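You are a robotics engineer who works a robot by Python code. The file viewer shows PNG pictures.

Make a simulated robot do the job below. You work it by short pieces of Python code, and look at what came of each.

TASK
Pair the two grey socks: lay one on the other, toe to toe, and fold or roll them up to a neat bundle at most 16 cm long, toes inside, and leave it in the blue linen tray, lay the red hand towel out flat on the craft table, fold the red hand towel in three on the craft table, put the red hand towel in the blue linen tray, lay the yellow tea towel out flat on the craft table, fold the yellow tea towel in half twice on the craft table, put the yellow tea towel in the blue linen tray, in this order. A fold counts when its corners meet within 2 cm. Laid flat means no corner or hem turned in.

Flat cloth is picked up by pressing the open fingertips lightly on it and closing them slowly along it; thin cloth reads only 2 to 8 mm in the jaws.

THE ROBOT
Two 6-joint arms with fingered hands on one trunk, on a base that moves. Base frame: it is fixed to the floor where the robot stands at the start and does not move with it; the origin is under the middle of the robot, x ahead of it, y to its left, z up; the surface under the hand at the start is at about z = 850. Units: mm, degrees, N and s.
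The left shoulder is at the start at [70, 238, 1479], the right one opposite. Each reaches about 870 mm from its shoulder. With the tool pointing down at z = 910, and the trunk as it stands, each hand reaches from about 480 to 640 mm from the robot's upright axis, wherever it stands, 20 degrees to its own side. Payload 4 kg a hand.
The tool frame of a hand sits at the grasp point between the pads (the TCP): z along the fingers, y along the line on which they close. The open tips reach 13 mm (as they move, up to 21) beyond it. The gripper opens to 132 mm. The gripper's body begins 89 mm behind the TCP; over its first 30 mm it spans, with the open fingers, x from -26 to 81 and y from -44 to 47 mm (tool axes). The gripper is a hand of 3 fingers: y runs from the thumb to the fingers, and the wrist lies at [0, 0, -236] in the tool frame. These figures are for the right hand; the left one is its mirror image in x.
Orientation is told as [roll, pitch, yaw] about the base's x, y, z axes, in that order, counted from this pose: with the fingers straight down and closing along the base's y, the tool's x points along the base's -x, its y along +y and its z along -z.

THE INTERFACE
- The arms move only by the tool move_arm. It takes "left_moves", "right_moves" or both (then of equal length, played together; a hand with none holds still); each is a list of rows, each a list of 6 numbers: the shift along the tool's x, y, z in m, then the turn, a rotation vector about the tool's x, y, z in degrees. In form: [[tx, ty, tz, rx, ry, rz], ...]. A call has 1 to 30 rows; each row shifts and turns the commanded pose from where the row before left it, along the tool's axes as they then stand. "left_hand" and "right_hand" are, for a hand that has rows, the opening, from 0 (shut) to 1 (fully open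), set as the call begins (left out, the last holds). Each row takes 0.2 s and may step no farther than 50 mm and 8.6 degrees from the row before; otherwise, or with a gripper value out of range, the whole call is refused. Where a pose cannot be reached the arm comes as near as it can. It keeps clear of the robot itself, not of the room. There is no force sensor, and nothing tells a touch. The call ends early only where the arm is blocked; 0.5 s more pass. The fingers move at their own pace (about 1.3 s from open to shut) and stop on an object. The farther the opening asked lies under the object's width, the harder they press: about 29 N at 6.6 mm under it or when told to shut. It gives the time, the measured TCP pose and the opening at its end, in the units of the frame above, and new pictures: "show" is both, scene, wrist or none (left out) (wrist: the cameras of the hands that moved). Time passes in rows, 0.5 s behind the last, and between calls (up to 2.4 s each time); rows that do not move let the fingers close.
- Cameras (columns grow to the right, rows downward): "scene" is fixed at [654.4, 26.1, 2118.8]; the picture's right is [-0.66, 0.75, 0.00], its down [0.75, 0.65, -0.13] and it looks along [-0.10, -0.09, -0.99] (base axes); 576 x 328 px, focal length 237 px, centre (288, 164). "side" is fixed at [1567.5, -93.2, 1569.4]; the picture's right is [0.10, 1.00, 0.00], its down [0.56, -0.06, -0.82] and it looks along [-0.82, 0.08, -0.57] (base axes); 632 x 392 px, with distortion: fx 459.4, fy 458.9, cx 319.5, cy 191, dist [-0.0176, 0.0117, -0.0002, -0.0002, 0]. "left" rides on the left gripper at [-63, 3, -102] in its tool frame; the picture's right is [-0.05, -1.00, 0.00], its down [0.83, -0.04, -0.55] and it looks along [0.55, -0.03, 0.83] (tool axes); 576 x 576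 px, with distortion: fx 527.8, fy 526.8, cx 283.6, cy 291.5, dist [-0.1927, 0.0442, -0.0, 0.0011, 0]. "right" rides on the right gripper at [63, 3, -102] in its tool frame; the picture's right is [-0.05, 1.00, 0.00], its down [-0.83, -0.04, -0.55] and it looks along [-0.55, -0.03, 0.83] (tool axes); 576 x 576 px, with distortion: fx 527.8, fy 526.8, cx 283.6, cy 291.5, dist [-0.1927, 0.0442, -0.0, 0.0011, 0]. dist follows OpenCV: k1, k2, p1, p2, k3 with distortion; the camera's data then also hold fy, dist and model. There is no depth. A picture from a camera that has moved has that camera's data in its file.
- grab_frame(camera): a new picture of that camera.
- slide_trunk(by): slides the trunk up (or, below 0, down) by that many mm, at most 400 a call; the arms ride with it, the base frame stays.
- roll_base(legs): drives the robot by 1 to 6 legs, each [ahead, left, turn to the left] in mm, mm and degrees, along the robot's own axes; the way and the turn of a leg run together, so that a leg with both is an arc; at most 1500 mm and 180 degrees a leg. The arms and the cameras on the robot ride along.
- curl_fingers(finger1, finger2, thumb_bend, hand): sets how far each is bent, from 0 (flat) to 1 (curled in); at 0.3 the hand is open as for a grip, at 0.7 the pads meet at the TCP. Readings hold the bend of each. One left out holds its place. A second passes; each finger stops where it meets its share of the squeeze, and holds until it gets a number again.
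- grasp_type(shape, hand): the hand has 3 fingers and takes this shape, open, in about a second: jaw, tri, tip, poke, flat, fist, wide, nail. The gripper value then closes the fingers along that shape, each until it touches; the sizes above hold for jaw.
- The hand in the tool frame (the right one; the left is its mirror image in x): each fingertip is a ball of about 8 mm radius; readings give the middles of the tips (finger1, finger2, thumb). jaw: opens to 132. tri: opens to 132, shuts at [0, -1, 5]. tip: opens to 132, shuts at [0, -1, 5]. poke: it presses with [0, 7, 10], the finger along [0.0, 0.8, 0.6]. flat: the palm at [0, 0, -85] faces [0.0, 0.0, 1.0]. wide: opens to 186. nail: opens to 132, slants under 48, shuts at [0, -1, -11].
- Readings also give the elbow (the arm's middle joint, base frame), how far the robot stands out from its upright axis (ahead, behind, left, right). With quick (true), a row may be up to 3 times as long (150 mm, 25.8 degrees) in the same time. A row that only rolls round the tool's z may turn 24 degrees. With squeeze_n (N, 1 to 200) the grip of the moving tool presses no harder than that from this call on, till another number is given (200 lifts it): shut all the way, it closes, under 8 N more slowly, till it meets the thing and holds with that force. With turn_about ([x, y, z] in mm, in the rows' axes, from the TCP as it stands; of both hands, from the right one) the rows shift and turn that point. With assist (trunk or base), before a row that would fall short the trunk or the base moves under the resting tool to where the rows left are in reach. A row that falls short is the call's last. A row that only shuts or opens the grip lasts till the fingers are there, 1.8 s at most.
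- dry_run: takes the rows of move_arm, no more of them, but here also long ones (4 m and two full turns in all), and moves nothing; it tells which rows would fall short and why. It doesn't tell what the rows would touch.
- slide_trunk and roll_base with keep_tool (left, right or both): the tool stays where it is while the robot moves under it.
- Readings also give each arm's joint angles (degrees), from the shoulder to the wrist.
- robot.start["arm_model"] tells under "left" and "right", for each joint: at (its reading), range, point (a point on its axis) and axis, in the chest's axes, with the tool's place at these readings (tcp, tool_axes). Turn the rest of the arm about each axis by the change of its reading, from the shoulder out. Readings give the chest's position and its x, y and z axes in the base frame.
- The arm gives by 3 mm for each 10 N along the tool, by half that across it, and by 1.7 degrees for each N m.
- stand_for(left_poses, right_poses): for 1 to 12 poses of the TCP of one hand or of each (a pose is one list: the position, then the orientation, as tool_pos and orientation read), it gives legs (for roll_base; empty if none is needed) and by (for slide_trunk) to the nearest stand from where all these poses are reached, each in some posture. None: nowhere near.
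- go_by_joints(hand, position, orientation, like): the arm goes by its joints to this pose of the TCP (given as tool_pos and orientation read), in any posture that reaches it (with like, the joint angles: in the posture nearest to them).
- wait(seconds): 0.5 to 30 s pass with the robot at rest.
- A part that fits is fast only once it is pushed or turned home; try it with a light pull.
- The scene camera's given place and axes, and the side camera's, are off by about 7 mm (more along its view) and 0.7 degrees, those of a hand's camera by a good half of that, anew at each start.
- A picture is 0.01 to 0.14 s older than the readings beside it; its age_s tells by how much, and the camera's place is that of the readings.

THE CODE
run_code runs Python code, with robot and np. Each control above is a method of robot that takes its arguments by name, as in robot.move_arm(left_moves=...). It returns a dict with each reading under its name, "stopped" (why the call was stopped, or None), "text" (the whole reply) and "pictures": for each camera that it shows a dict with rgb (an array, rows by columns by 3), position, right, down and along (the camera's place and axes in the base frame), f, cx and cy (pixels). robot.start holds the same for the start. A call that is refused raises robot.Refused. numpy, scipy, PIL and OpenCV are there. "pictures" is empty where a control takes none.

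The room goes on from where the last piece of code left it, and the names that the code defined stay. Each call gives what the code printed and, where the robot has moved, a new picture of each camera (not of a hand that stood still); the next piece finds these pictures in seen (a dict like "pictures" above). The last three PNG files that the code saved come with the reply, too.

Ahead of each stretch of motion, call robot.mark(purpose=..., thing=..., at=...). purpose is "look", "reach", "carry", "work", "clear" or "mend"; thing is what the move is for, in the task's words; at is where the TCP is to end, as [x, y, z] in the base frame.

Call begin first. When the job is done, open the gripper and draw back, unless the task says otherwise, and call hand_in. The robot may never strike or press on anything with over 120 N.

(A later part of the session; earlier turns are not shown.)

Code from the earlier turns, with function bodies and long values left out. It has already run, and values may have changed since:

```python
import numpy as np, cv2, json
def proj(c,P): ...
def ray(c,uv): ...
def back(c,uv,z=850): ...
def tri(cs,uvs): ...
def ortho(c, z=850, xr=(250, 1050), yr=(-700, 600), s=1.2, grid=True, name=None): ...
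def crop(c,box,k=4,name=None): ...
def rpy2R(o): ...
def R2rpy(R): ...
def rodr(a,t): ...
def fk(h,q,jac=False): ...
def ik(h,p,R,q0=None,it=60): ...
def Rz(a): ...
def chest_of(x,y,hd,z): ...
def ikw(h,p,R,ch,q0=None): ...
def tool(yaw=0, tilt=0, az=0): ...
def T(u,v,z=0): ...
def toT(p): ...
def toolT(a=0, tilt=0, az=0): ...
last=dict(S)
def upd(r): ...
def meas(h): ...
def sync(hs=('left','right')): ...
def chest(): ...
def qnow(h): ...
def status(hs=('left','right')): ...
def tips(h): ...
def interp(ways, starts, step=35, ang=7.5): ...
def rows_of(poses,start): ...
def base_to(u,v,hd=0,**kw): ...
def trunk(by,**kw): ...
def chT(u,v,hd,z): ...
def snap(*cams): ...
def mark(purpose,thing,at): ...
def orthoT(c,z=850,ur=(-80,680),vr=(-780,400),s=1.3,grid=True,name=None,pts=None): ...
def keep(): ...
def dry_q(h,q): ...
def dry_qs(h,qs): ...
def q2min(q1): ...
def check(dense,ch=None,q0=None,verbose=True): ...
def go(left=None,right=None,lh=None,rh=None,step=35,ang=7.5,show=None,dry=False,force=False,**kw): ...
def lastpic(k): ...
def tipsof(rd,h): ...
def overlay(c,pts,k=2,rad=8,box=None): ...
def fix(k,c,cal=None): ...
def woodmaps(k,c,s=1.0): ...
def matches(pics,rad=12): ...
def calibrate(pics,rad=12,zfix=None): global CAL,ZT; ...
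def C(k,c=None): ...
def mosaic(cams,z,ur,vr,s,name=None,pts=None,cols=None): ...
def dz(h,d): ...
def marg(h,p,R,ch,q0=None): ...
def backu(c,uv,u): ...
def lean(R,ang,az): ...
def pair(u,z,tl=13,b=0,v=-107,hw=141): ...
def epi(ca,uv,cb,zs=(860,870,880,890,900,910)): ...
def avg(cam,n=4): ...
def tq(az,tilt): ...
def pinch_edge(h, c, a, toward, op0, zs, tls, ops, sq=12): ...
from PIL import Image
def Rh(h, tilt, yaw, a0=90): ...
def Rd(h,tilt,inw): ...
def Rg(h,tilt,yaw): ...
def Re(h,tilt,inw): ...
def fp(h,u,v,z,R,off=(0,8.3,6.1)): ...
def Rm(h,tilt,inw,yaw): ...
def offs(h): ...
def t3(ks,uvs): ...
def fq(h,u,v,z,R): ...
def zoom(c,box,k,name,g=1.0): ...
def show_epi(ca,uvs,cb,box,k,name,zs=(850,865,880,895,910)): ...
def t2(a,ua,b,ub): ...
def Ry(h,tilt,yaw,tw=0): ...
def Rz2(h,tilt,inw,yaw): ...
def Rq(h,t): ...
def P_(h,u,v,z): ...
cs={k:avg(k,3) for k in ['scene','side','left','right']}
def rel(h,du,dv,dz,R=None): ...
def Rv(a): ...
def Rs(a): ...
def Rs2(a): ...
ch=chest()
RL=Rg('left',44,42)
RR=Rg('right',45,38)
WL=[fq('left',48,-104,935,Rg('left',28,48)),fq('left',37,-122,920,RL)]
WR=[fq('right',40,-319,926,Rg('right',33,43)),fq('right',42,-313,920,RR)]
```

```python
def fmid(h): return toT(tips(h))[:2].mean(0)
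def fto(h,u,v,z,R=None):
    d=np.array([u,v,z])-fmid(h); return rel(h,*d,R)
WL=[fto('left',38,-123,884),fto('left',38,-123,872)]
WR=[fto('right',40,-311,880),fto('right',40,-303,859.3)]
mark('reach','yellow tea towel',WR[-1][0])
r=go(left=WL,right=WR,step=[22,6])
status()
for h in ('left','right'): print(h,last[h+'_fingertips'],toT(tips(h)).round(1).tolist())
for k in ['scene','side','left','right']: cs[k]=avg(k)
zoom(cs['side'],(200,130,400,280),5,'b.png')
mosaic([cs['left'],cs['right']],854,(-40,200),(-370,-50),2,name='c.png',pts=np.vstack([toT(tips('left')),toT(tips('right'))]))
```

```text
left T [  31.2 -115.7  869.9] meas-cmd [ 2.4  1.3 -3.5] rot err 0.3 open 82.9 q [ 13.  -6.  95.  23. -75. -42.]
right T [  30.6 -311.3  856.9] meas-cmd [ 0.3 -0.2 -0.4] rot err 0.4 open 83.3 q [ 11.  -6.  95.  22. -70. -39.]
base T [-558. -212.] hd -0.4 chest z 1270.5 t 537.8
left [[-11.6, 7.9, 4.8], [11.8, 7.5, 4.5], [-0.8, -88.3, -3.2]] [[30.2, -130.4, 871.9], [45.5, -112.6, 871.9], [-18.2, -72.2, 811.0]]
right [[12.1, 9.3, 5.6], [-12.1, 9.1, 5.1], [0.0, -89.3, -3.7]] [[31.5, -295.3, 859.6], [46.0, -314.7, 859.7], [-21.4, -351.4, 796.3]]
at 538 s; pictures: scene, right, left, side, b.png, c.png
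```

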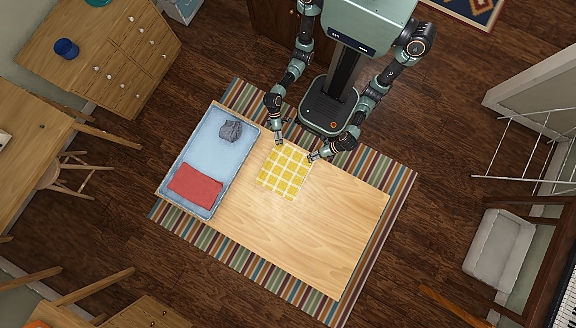

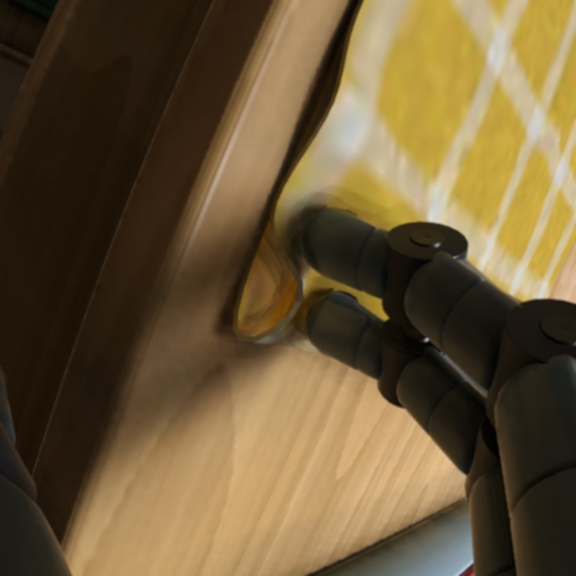

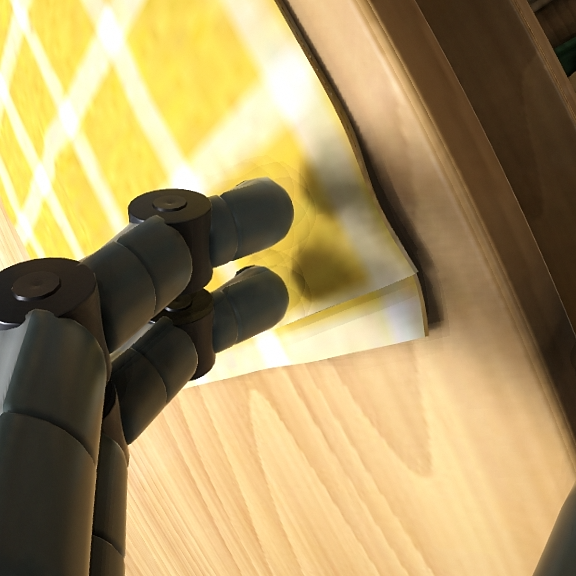

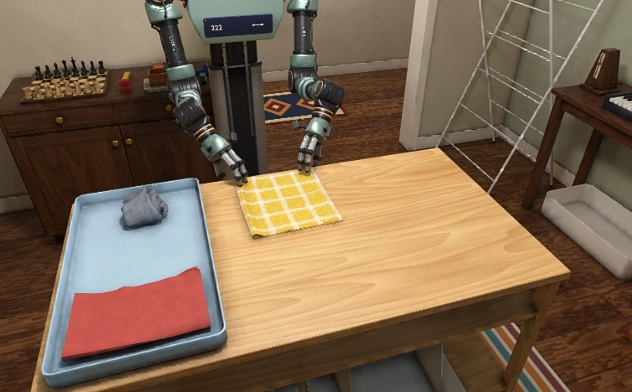

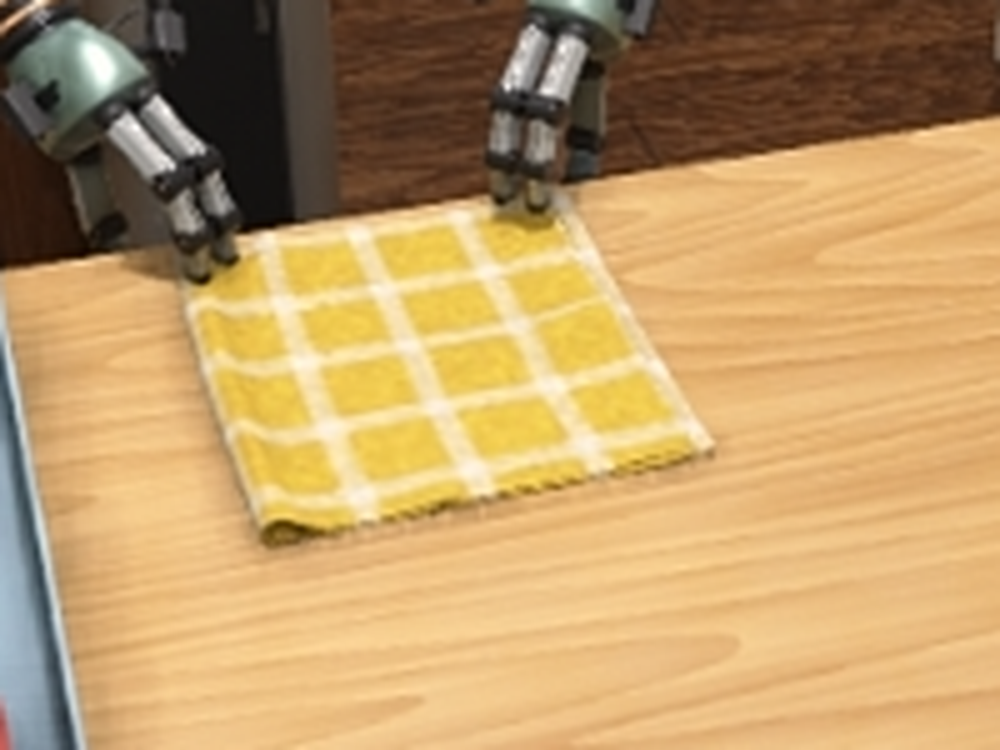

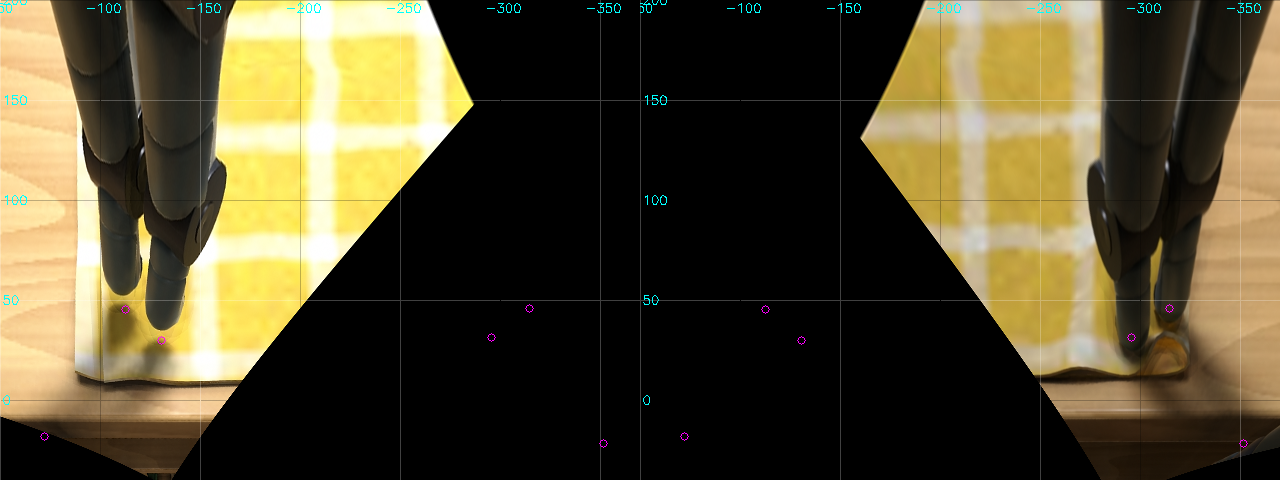

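```python
WL=[fto('left',38,-124,859.3),fto('left',38,-117,859.3)]
mark('work','yellow tea towel',WL[-1][0])
r=go(left=WL,step=[6,3.5])
for h in ('left','right'): print(h,last[h+'_fingertips'],toT(tips(h)).round(1).tolist())
for k in ['left','right']: cs[k]=avg(k)
mosaic([cs['left'],cs['right']],854,(-40,200),(-370,-50),2,name='c.png',pts=np.vstack([toT(tips('left')),toT(tips('right'))]))
```

```text
left [[-12.7, 9.0, 4.1], [11.8, 7.5, 4.5], [-0.8, -88.3, -3.2]] [[29.4, -126.9, 861.7], [45.1, -108.1, 860.5], [-18.5, -67.7, 799.6]]
right [[12.1, 9.3, 5.6], [-12.1, 9.1, 5.1], [0.0, -89.3, -3.7]] [[31.5, -295.3, 859.7], [46.0, -314.7, 859.8], [-21.4, -351.4, 796.4]]
at 539 s; pictures: scene, left, side, c.png
```

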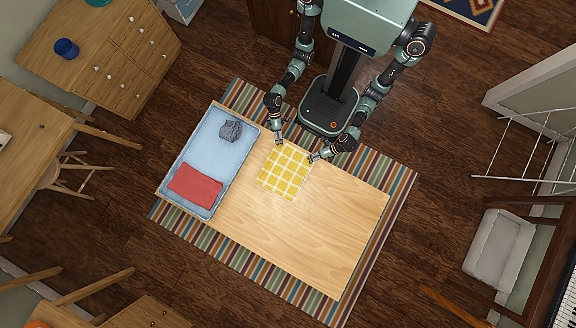

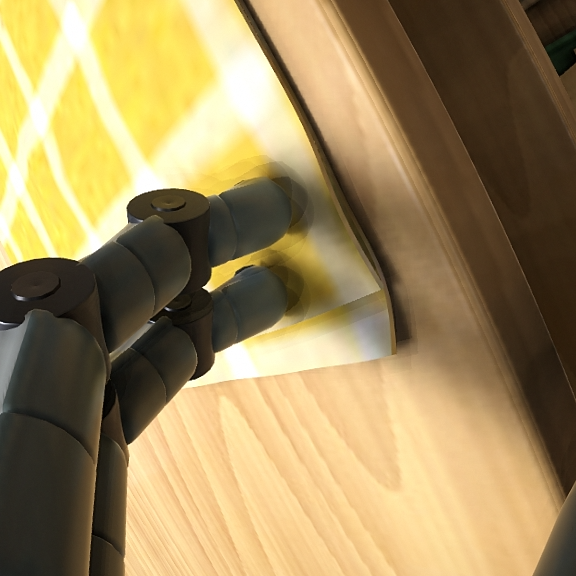

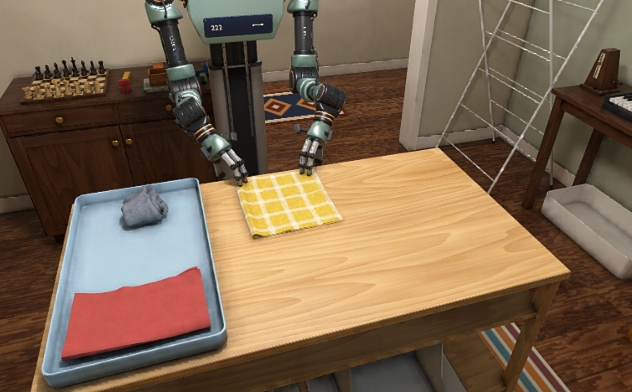

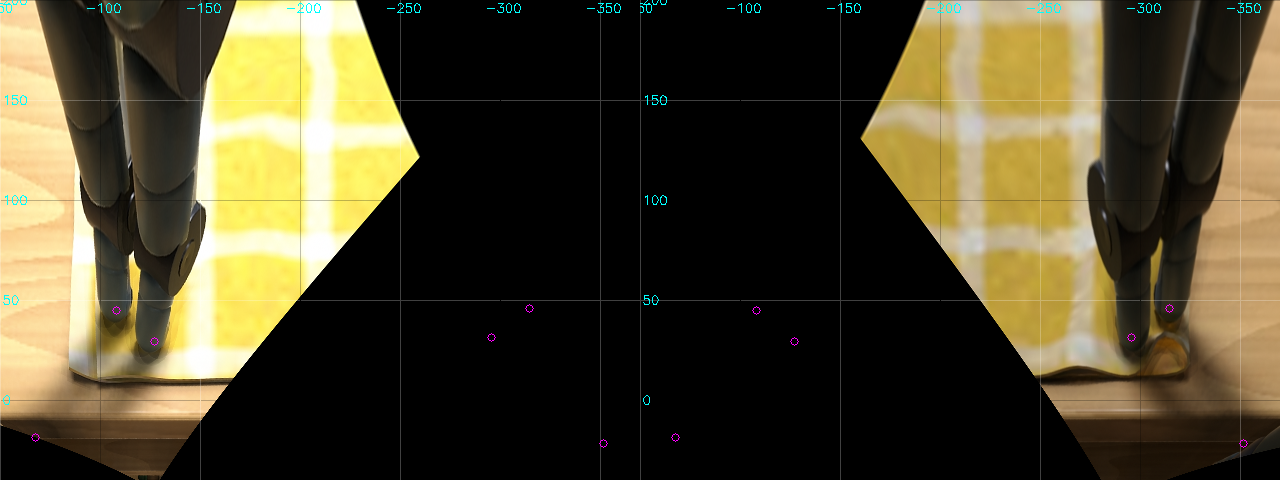

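```python
WL=[rel('left',-41,0,0)]; WR=[rel('right',-43,0,-0.3)]
mark('reach','yellow tea towel',WL[-1][0])
r=go(left=WL,right=WR,step=7.5)
for h in ('left','right'): print(h,last[h+'_fingertips'],toT(tips(h)).round(1).tolist())
for k in ['scene','side','left','right']: cs[k]=avg(k)
zoom(cs['side'],(200,130,400,280),5,'b.png')
mosaic([cs['scene'],cs['side']],853,(-80,300),(-390,-30),1.8,name='c.png',pts=np.vstack([toT(tips('left')),toT(tips('right'))]))
```

```text
left [[-12.7, 9.0, 4.1], [12.3, 9.1, 4.7], [-0.8, -88.3, -3.2]] [[-8.9, -126.4, 862.2], [8.1, -108.2, 862.0], [-56.8, -67.2, 800.1]]
right [[12.1, 9.4, 6.6], [-12.0, 8.8, 6.3], [0.0, -89.3, -3.7]] [[-12.0, -294.0, 858.9], [2.3, -313.4, 858.5], [-65.4, -350.6, 796.2]]
at 541 s; pictures: scene, right, left, side, b.png, c.png
```

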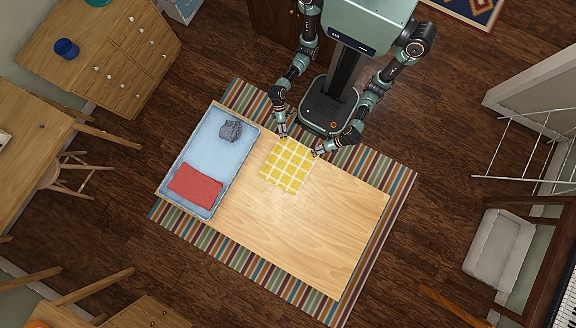

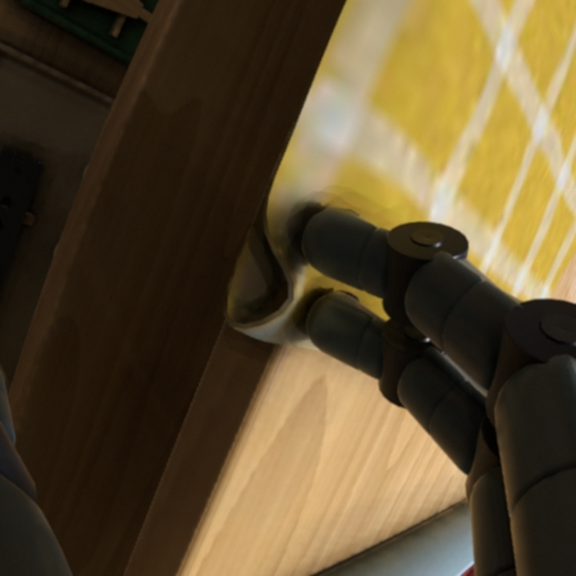

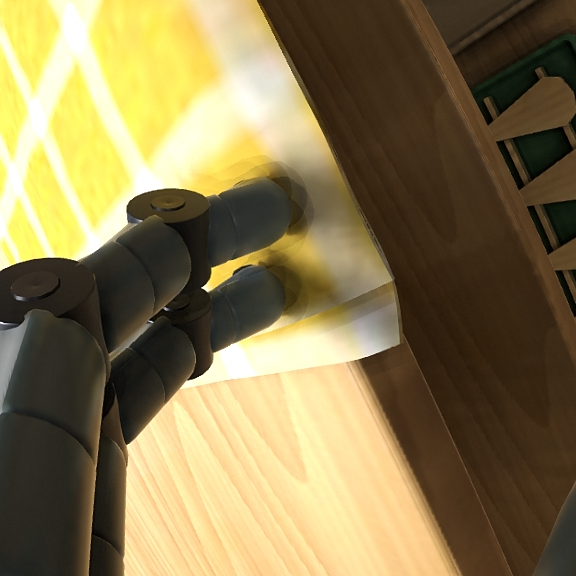

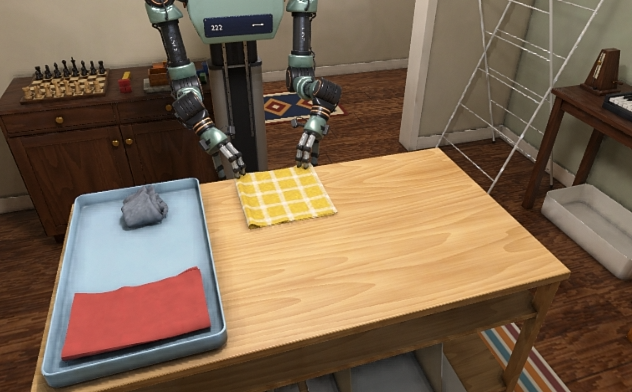

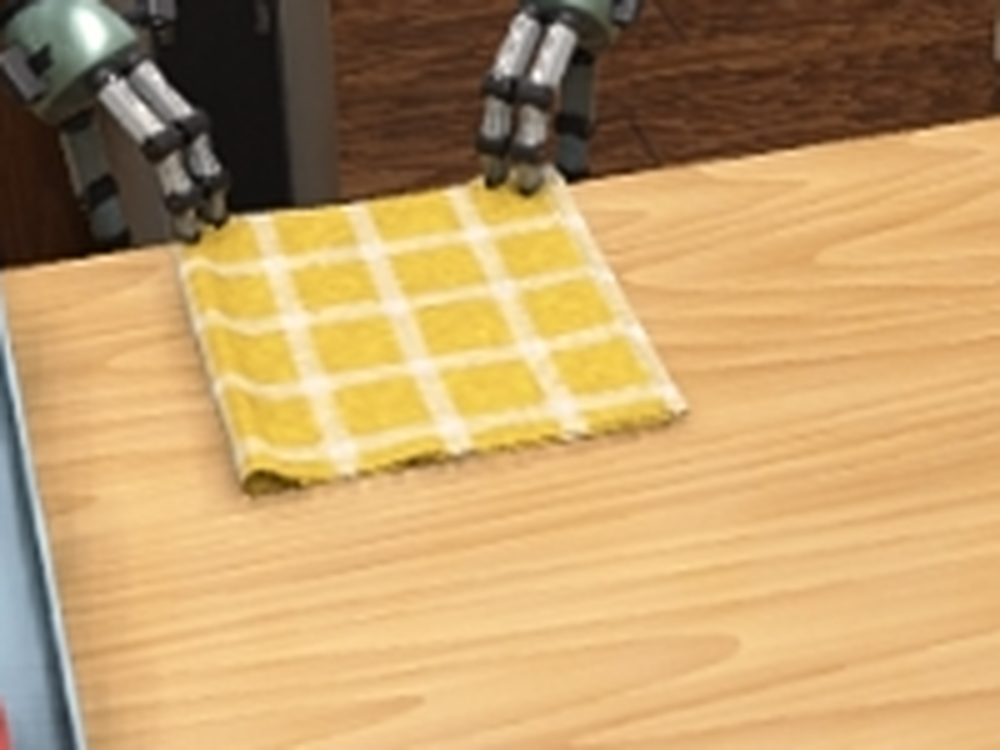

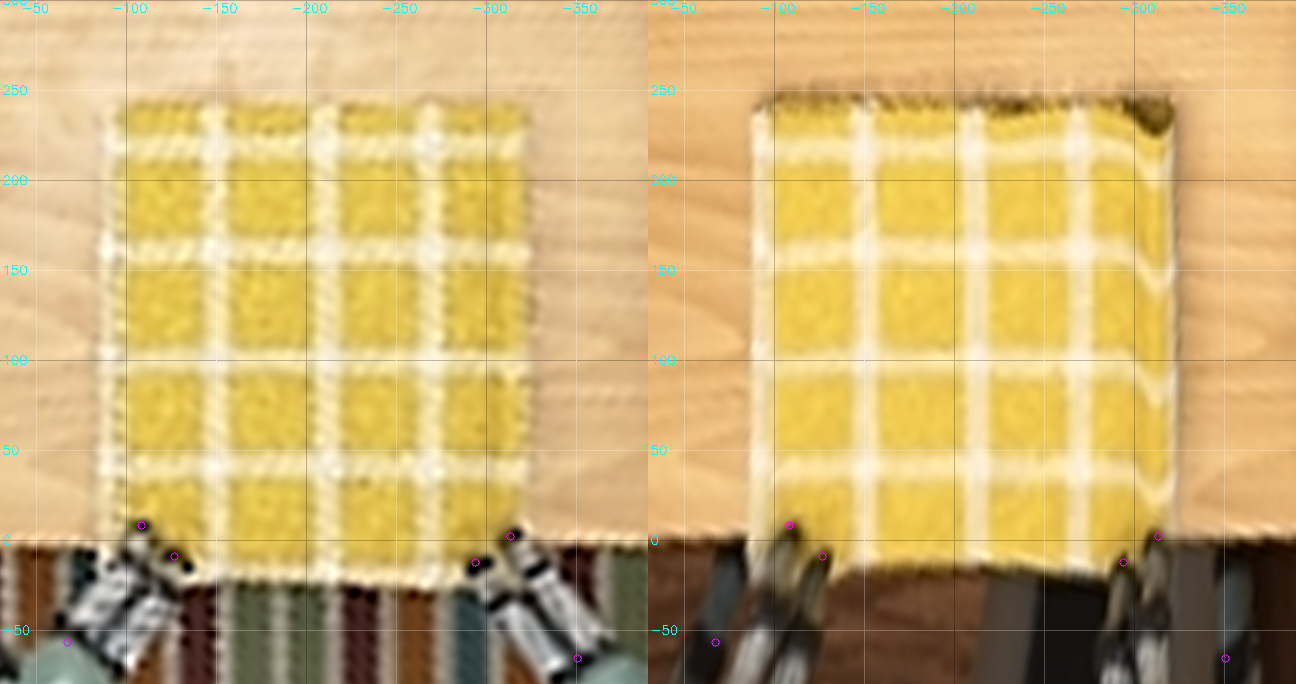

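```python
r=go(left=[rel('left',-4.5,0,-0.3)],step=7.5)
upd(robot.curl_fingers(thumb_bend=.74,hand='left'))
upd(robot.curl_fingers(thumb_bend=.74,hand='right'))
upd(robot.wait(seconds=0.6))
status()
for h in ('left','right'): print(h,last[h+'_fingertips'],toT(tips(h)).round(1).tolist())
for k in ['scene','side','left','right']: cs[k]=avg(k)
Image.fromarray(np.hstack([cs['left']['rgb'],cs['right']['rgb']])).save('a.png')
```

```text
left T [ -12.6 -111.1  858.6] meas-cmd [ 3.8  1.7 -1.9] rot err 0.3 open 6.7 q [  5.  -6. 103.  23. -75. -42.]
right T [ -12.9 -311.1  857.3] meas-cmd [-0.2 -0.1  0.3] rot err 0.4 open 6.6 q [  3.  -7. 104.  21. -72. -40.]
base T [-558. -212.] hd -0.4 chest z 1271.4 t 544.5
left [[-12.1, 11.0, 5.5], [12.4, 11.2, 5.4], [-0.1, -6.1, 3.9]] [[-12.0, -127.9, 862.2], [4.4, -109.7, 862.5], [-13.9, -110.0, 851.6]]
right [[11.7, 11.2, 5.9], [-12.0, 12.0, 6.0], [-0.2, -7.3, 2.9]] [[-10.5, -294.5, 861.2], [4.5, -312.8, 861.5], [-15.2, -313.2, 850.1]]
at 544 s; pictures: scene, right, left, side, a.png
```

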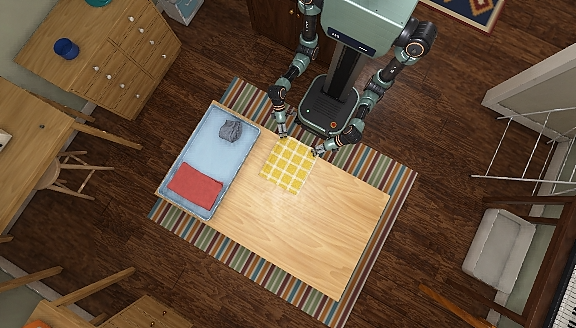

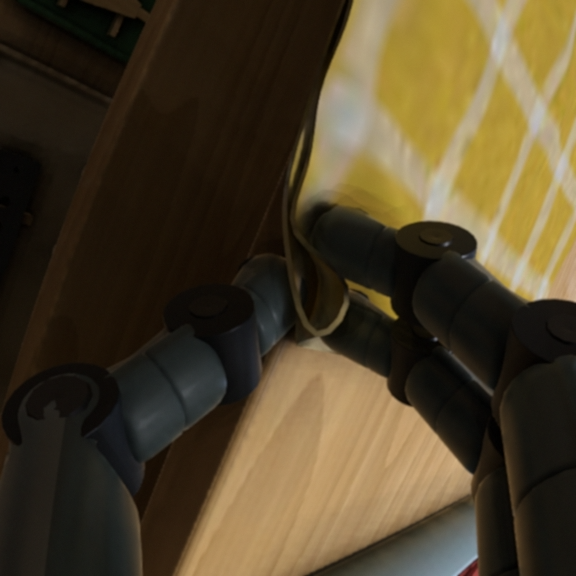

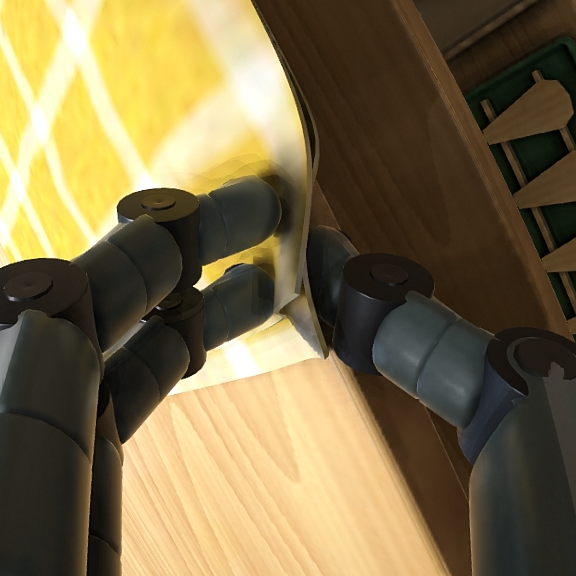

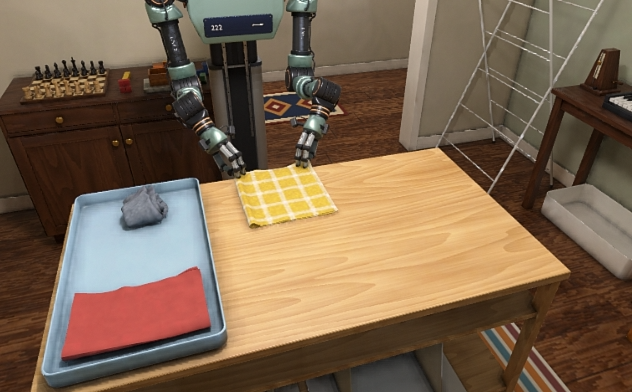

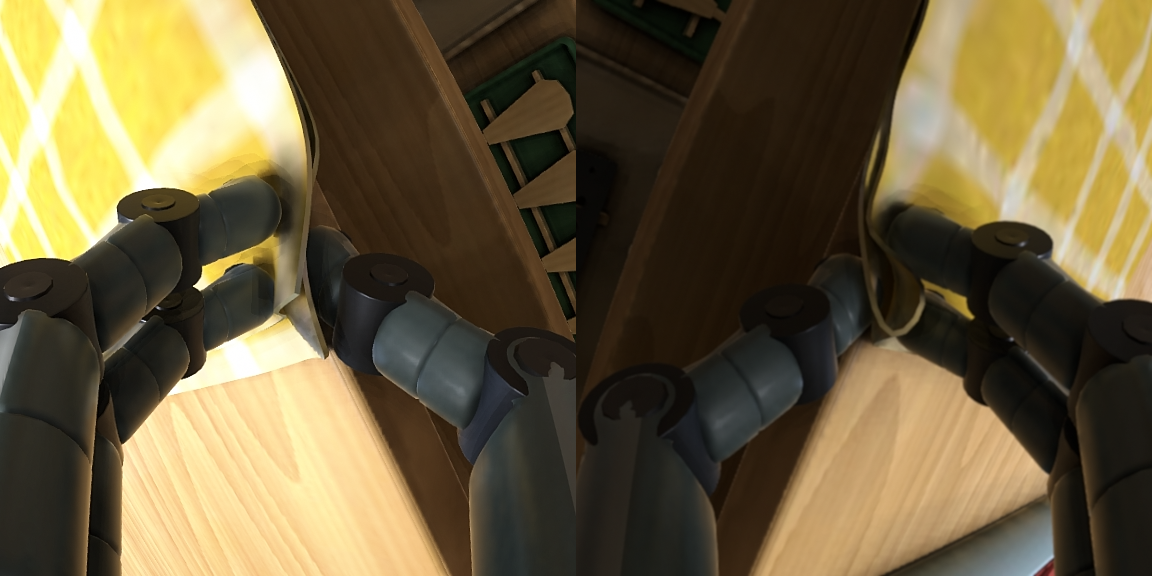

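```python
oL=offs('left'); oR=offs('right'); print(oL,oR)
oL=np.array([2.5,1.0,-2.]); oR=np.array([0.5,0.,0.])
WL=[rel('left',0,0,1),(P_('left',-9,-110.5,885),Rm('left',40,14,27)),(P_('left',20,-109.5,928),Rm('left',26,27,4))]
WR=[rel('right',0,0,1),(P_('right',-9,-310.5,885),Rm('right',40,13,24)),(P_('right',20,-309.5,928),Rm('right',26,25,4))]
d=go(left=WL,right=WR,step=[10,12,14],ang=6,dry=True)
```

```text
[ 4.03880283  0.92334306 -1.94437159] [-0.26635947 -0.07097906  0.31729841]
left 8 rows; bad [] qmin [  3.  -7. 100.  22. -97. -42.] qmax [ 21.  -5. 106.  25. -77.  -2.]
right 8 rows; bad [] qmin [  2.  -7. 100.  21. -96. -39.] qmax [ 21.  -5. 107.  23. -73.  -2.]
every row is in reach
left fingertips at the last pose, as now bent (base frame): [[424.0, -36.0, 932.0], [426.0, -14.0, 922.0], [407.0, -26.0, 922.0]]
right fingertips at the last pose, as now bent (base frame): [[459.0, -204.0, 932.0], [470.0, -223.0, 924.0], [448.0, -219.0, 922.0]]
at 544 s; pictures: scene, side
```

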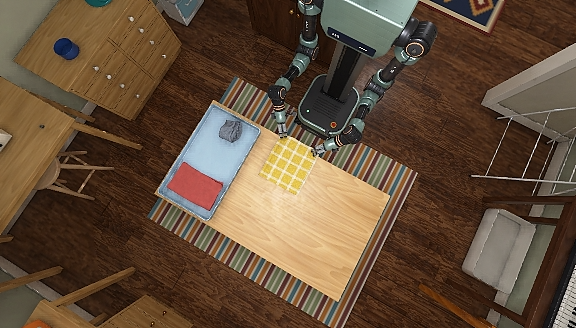

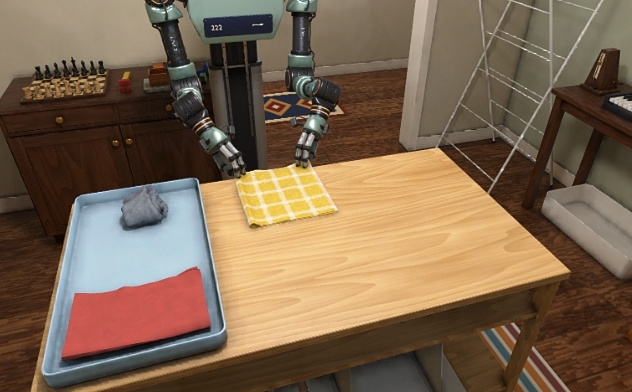

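```python
mark('work','yellow tea towel',WL[-1][0])
r=go(left=WL,right=WR,step=[10,12,14],ang=6,lh=0,rh=0,squeeze_n=17)
status()
for h in ('left','right'): print(h,last[h+'_fingertips'],toT(tips(h)).round(1).tolist())
for k in ['scene','side','left','right']: cs[k]=avg(k)
zoom(cs['side'],(200,110,400,260),5,'b.png')
mosaic([cs['scene'],cs['side']],853,(-80,300),(-390,-30),1.8,name='c.png')
```

```text
left T [  20.6 -110.3  925.9] meas-cmd [ 3.   0.9 -4.1] rot err 0.3 open 0.0 q [ 22.  -4.  97.  25. -95.  -2.]
right T [  20.6 -309.1  928.5] meas-cmd [1.  0.6 0.5] rot err 0.4 open 0.9 q [ 22.  -6.  98.  21. -96.  -2.]
base T [-558. -212.] hd -0.4 chest z 1271.3 t 546.7
left [[-11.5, 8.0, 4.6], [11.7, 5.0, 5.3], [-1.0, -7.5, 3.2]] [[26.4, -123.1, 930.4], [30.1, -103.0, 919.0], [14.8, -112.2, 920.5]]
right [[11.7, 8.1, 4.7], [-12.2, 8.1, 4.9], [-0.1, -5.1, 2.3]] [[26.7, -296.1, 932.7], [32.6, -317.3, 923.3], [16.9, -308.4, 924.4]]
at 547 s; pictures: scene, right, left, side, b.png, c.png
```

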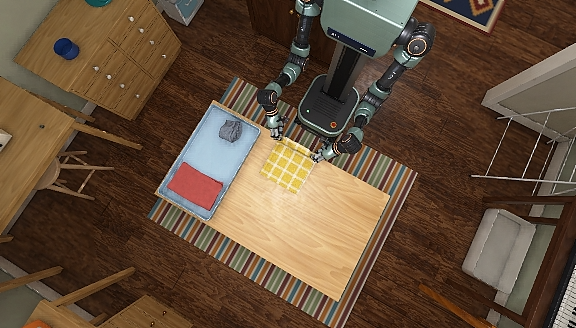

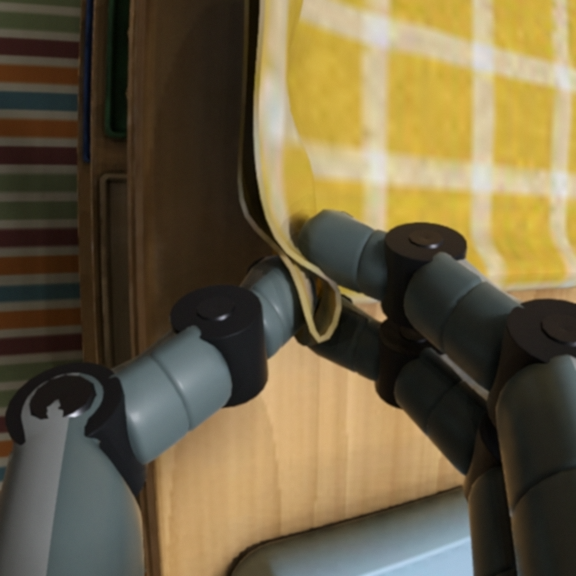

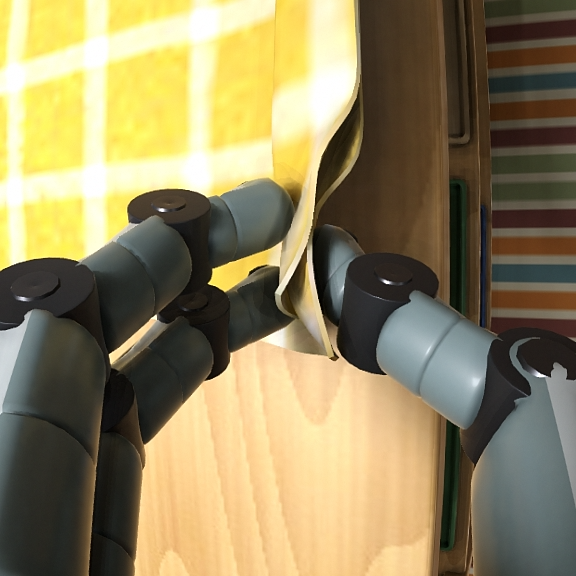

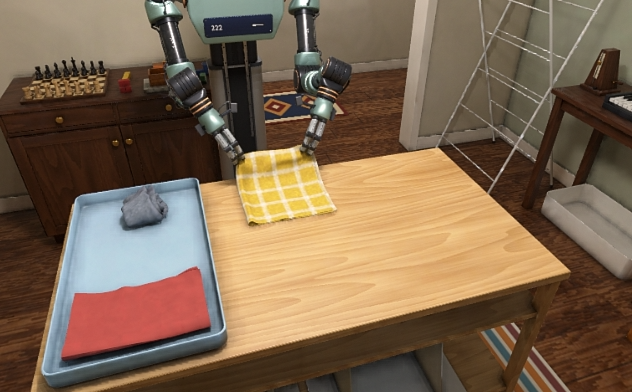

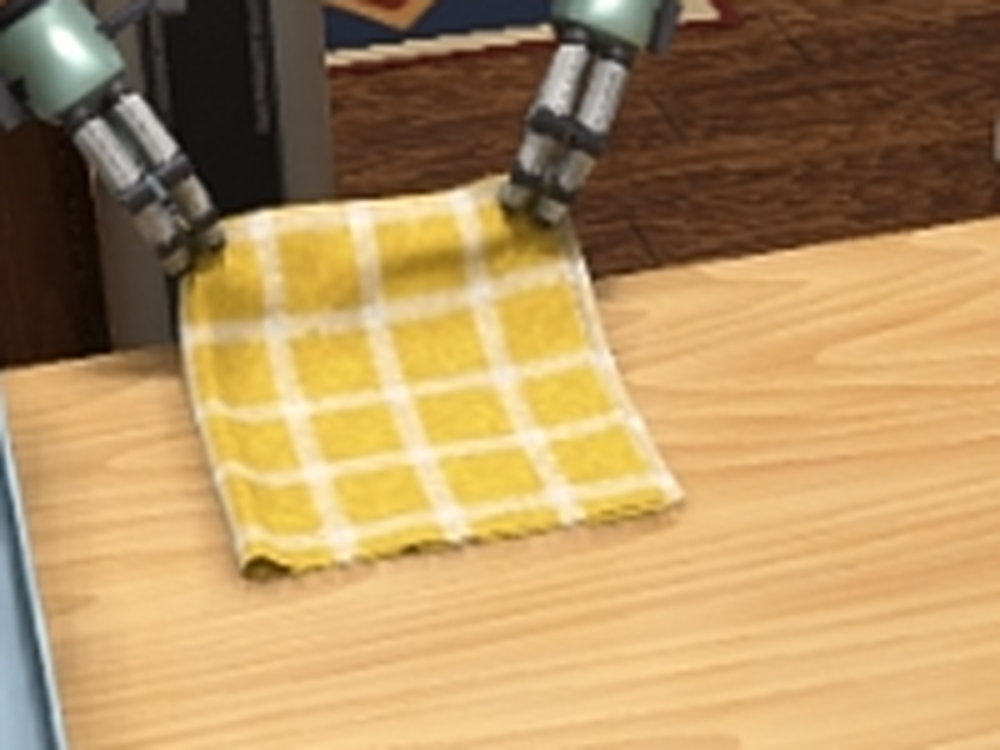

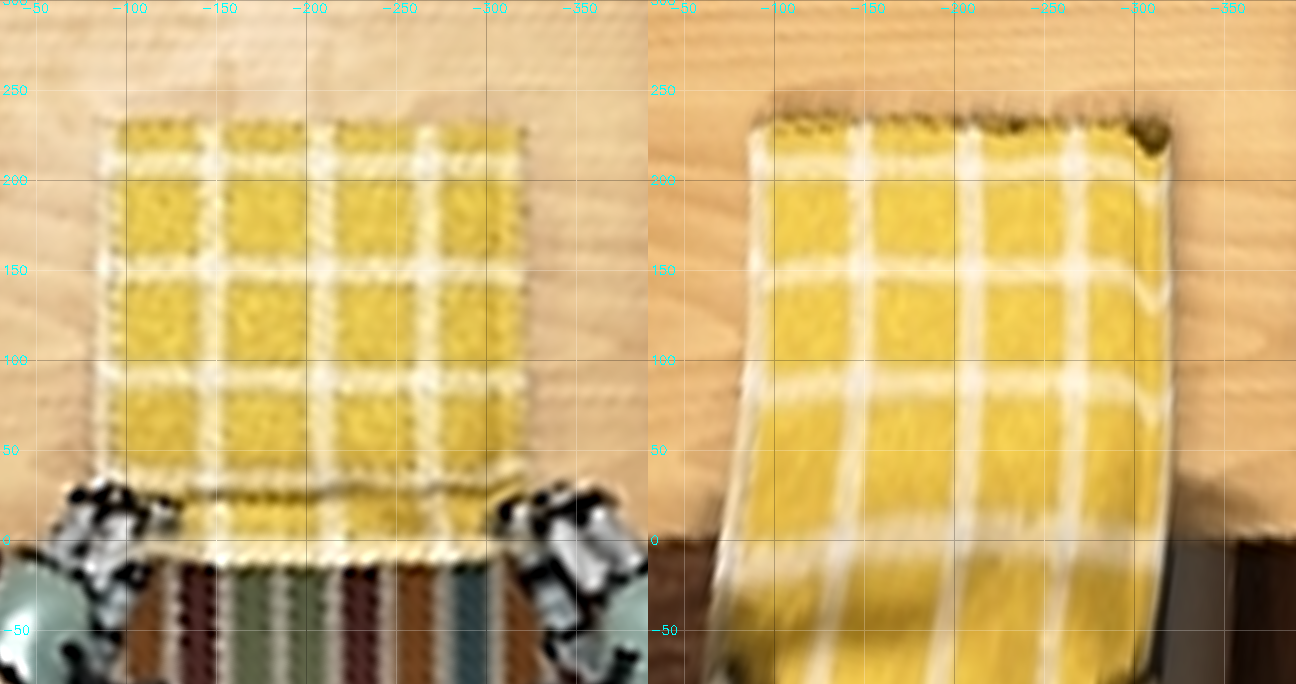

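```python
mark('work','yellow tea towel',T(178,-110,926))
base_to(-468,-211.5,-0.2)
status()
for k in ['scene','side','left','right']: cs[k]=avg(k)
zoom(cs['side'],(200,110,400,260),5,'b.png')
mosaic([cs['scene'],cs['side']],853,(-40,340),(-390,-30),1.8,name='c.png')
```

```text
left T [ 110.  -106.3  927.3] meas-cmd [0. 0. 0.] rot err 0.0 open 0.0 q [ 22.  -4.  97.  25. -95.  -2.]
right T [ 110.2 -304.2  927.7] meas-cmd [0. 0. 0.] rot err 0.0 open 0.9 q [ 22.  -6.  98.  21. -96.  -2.]
base T [-470. -208.] hd 0.4 chest z 1270.9 t 548.7
at 549 s; pictures: scene, right, left, side, b.png, c.png
```

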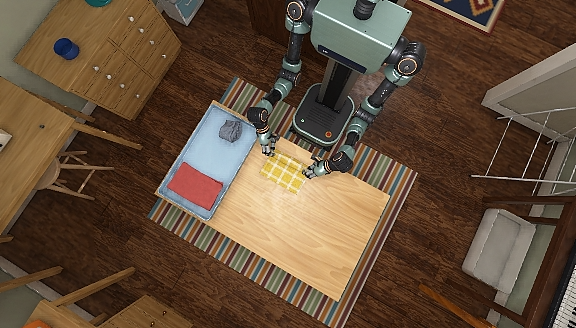

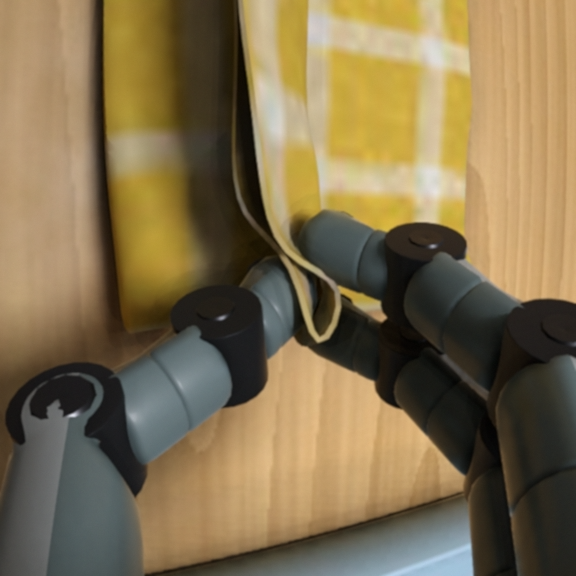

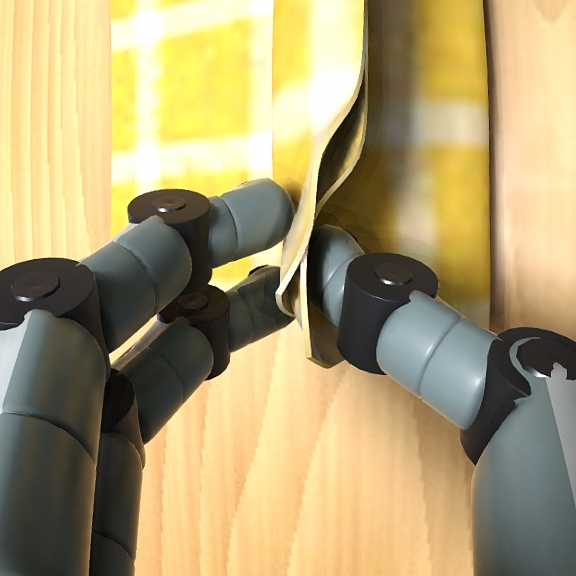

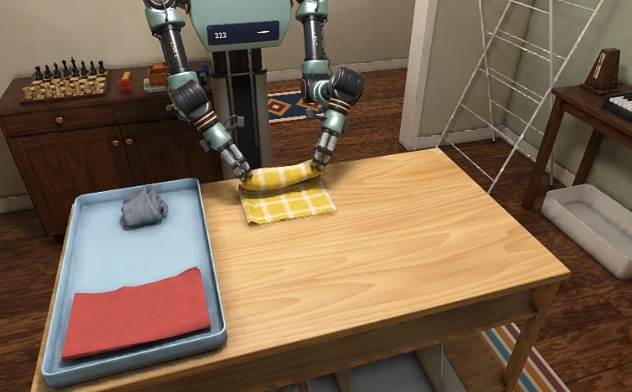

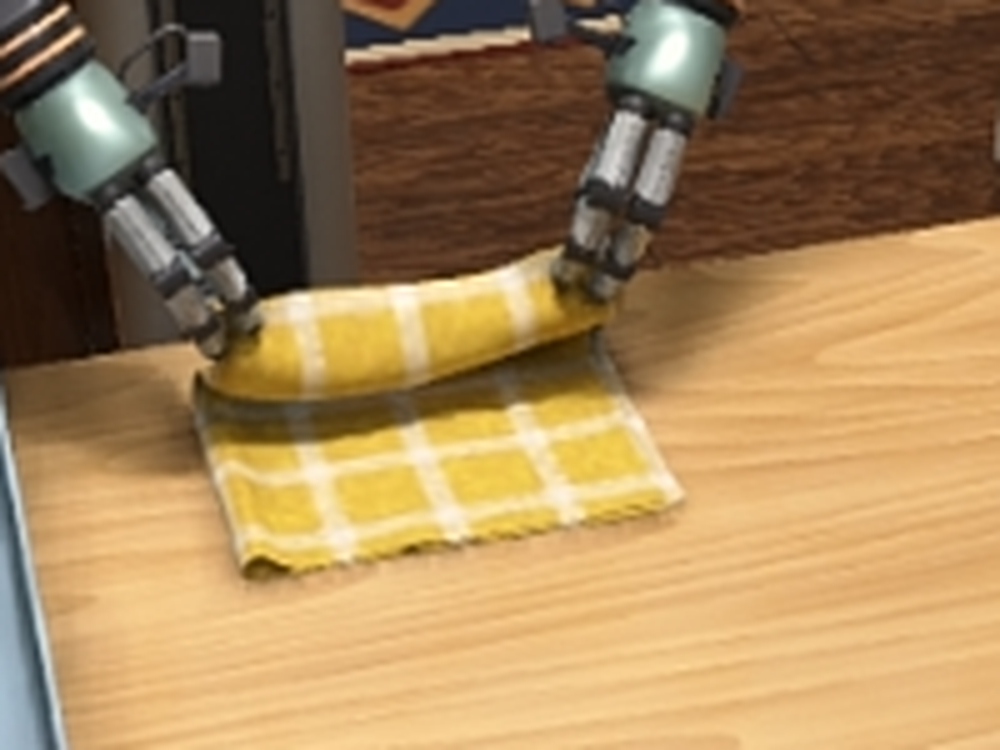

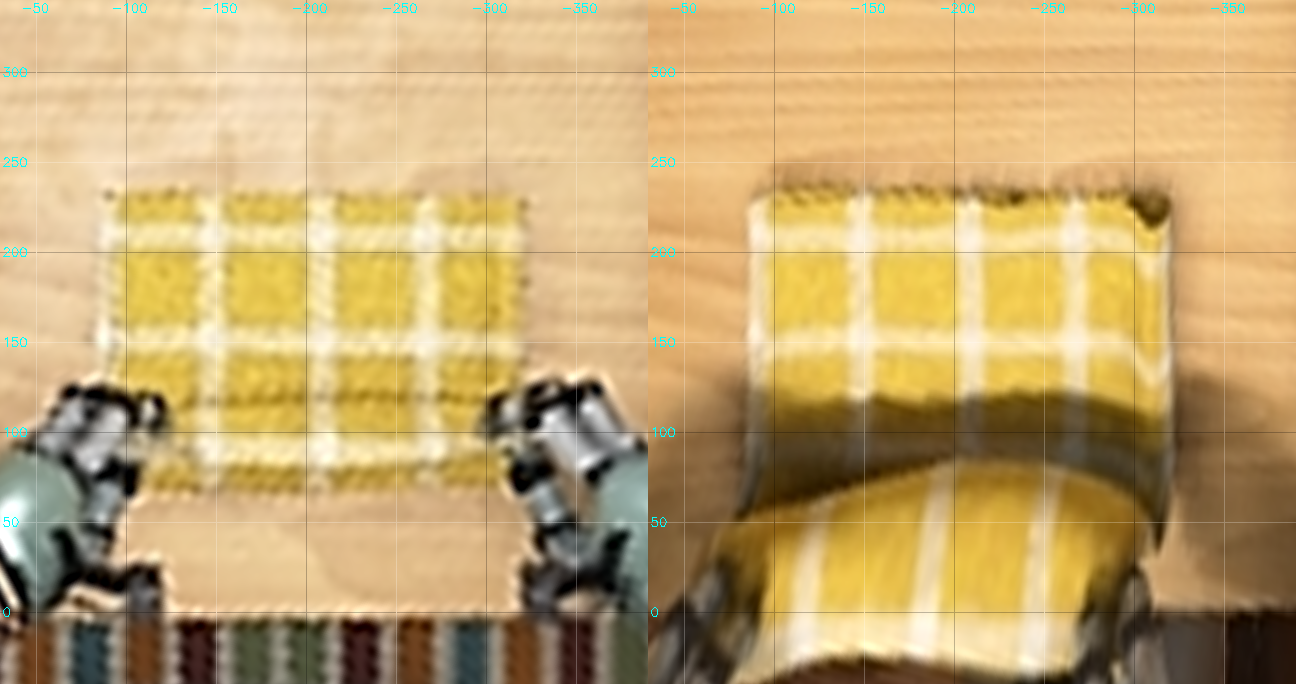

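```python
base_to(-404,-209,0.2)
status()
oL=np.array([-5.,1.5,3.5]); oR=np.array([-3.,-1.,2.5])
WL=[(P_('left',186,-108.5,905),Rm('left',8,21,2)),(P_('left',198,-109,886),Rm('left',-9,15,0))]
WR=[(P_('right',186,-306.5,905),Rm('right',8,19,2)),(P_('right',198,-306,886),Rm('right',-9,14,0))]
for k in ['scene','side','left','right']: cs[k]=avg(k)
zoom(cs['side'],(200,110,400,260),5,'b.png')
mosaic([cs['scene'],cs['side']],853,(-40,340),(-390,-30),1.8,name='c.png')
d=go(left=WL,right=WR,step=14,ang=6,dry=True)
```

```text
left T [ 176.6 -110.4  928.3] meas-cmd [0. 0. 0.] rot err 0.0 open 0.0 q [ 22.  -4.  97.  25. -95.  -2.]
right T [ 177.2 -308.5  928. ] meas-cmd [0. 0. 0.] rot err 0.0 open 0.9 q [ 22.  -6.  98.  21. -96.  -2.]
base T [-405. -208.] hd 0.3 chest z 1271.0 t 550.4
left 8 rows; bad [] qmin [  24.   -8.   49.   11. -107.   -0.] qmax [ 50.  -6.  95.  21. -99.  10.]
right 8 rows; bad [] qmin [  24.   -9.   50.   10. -107.    0.] qmax [ 49.  -7.  96.  19. -99.  10.]
every row is in reach
left fingertips at the last pose, as now bent (base frame): [[601.0, 3.0, 878.0], [593.0, 25.0, 873.0], [583.0, 12.0, 880.0]]
right fingertips at the last pose, as now bent (base frame): [[634.0, -163.0, 880.0], [638.0, -186.0, 875.0], [624.0, -178.0, 882.0]]
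at 550 s; pictures: scene, right, left, side, b.png, c.png
```

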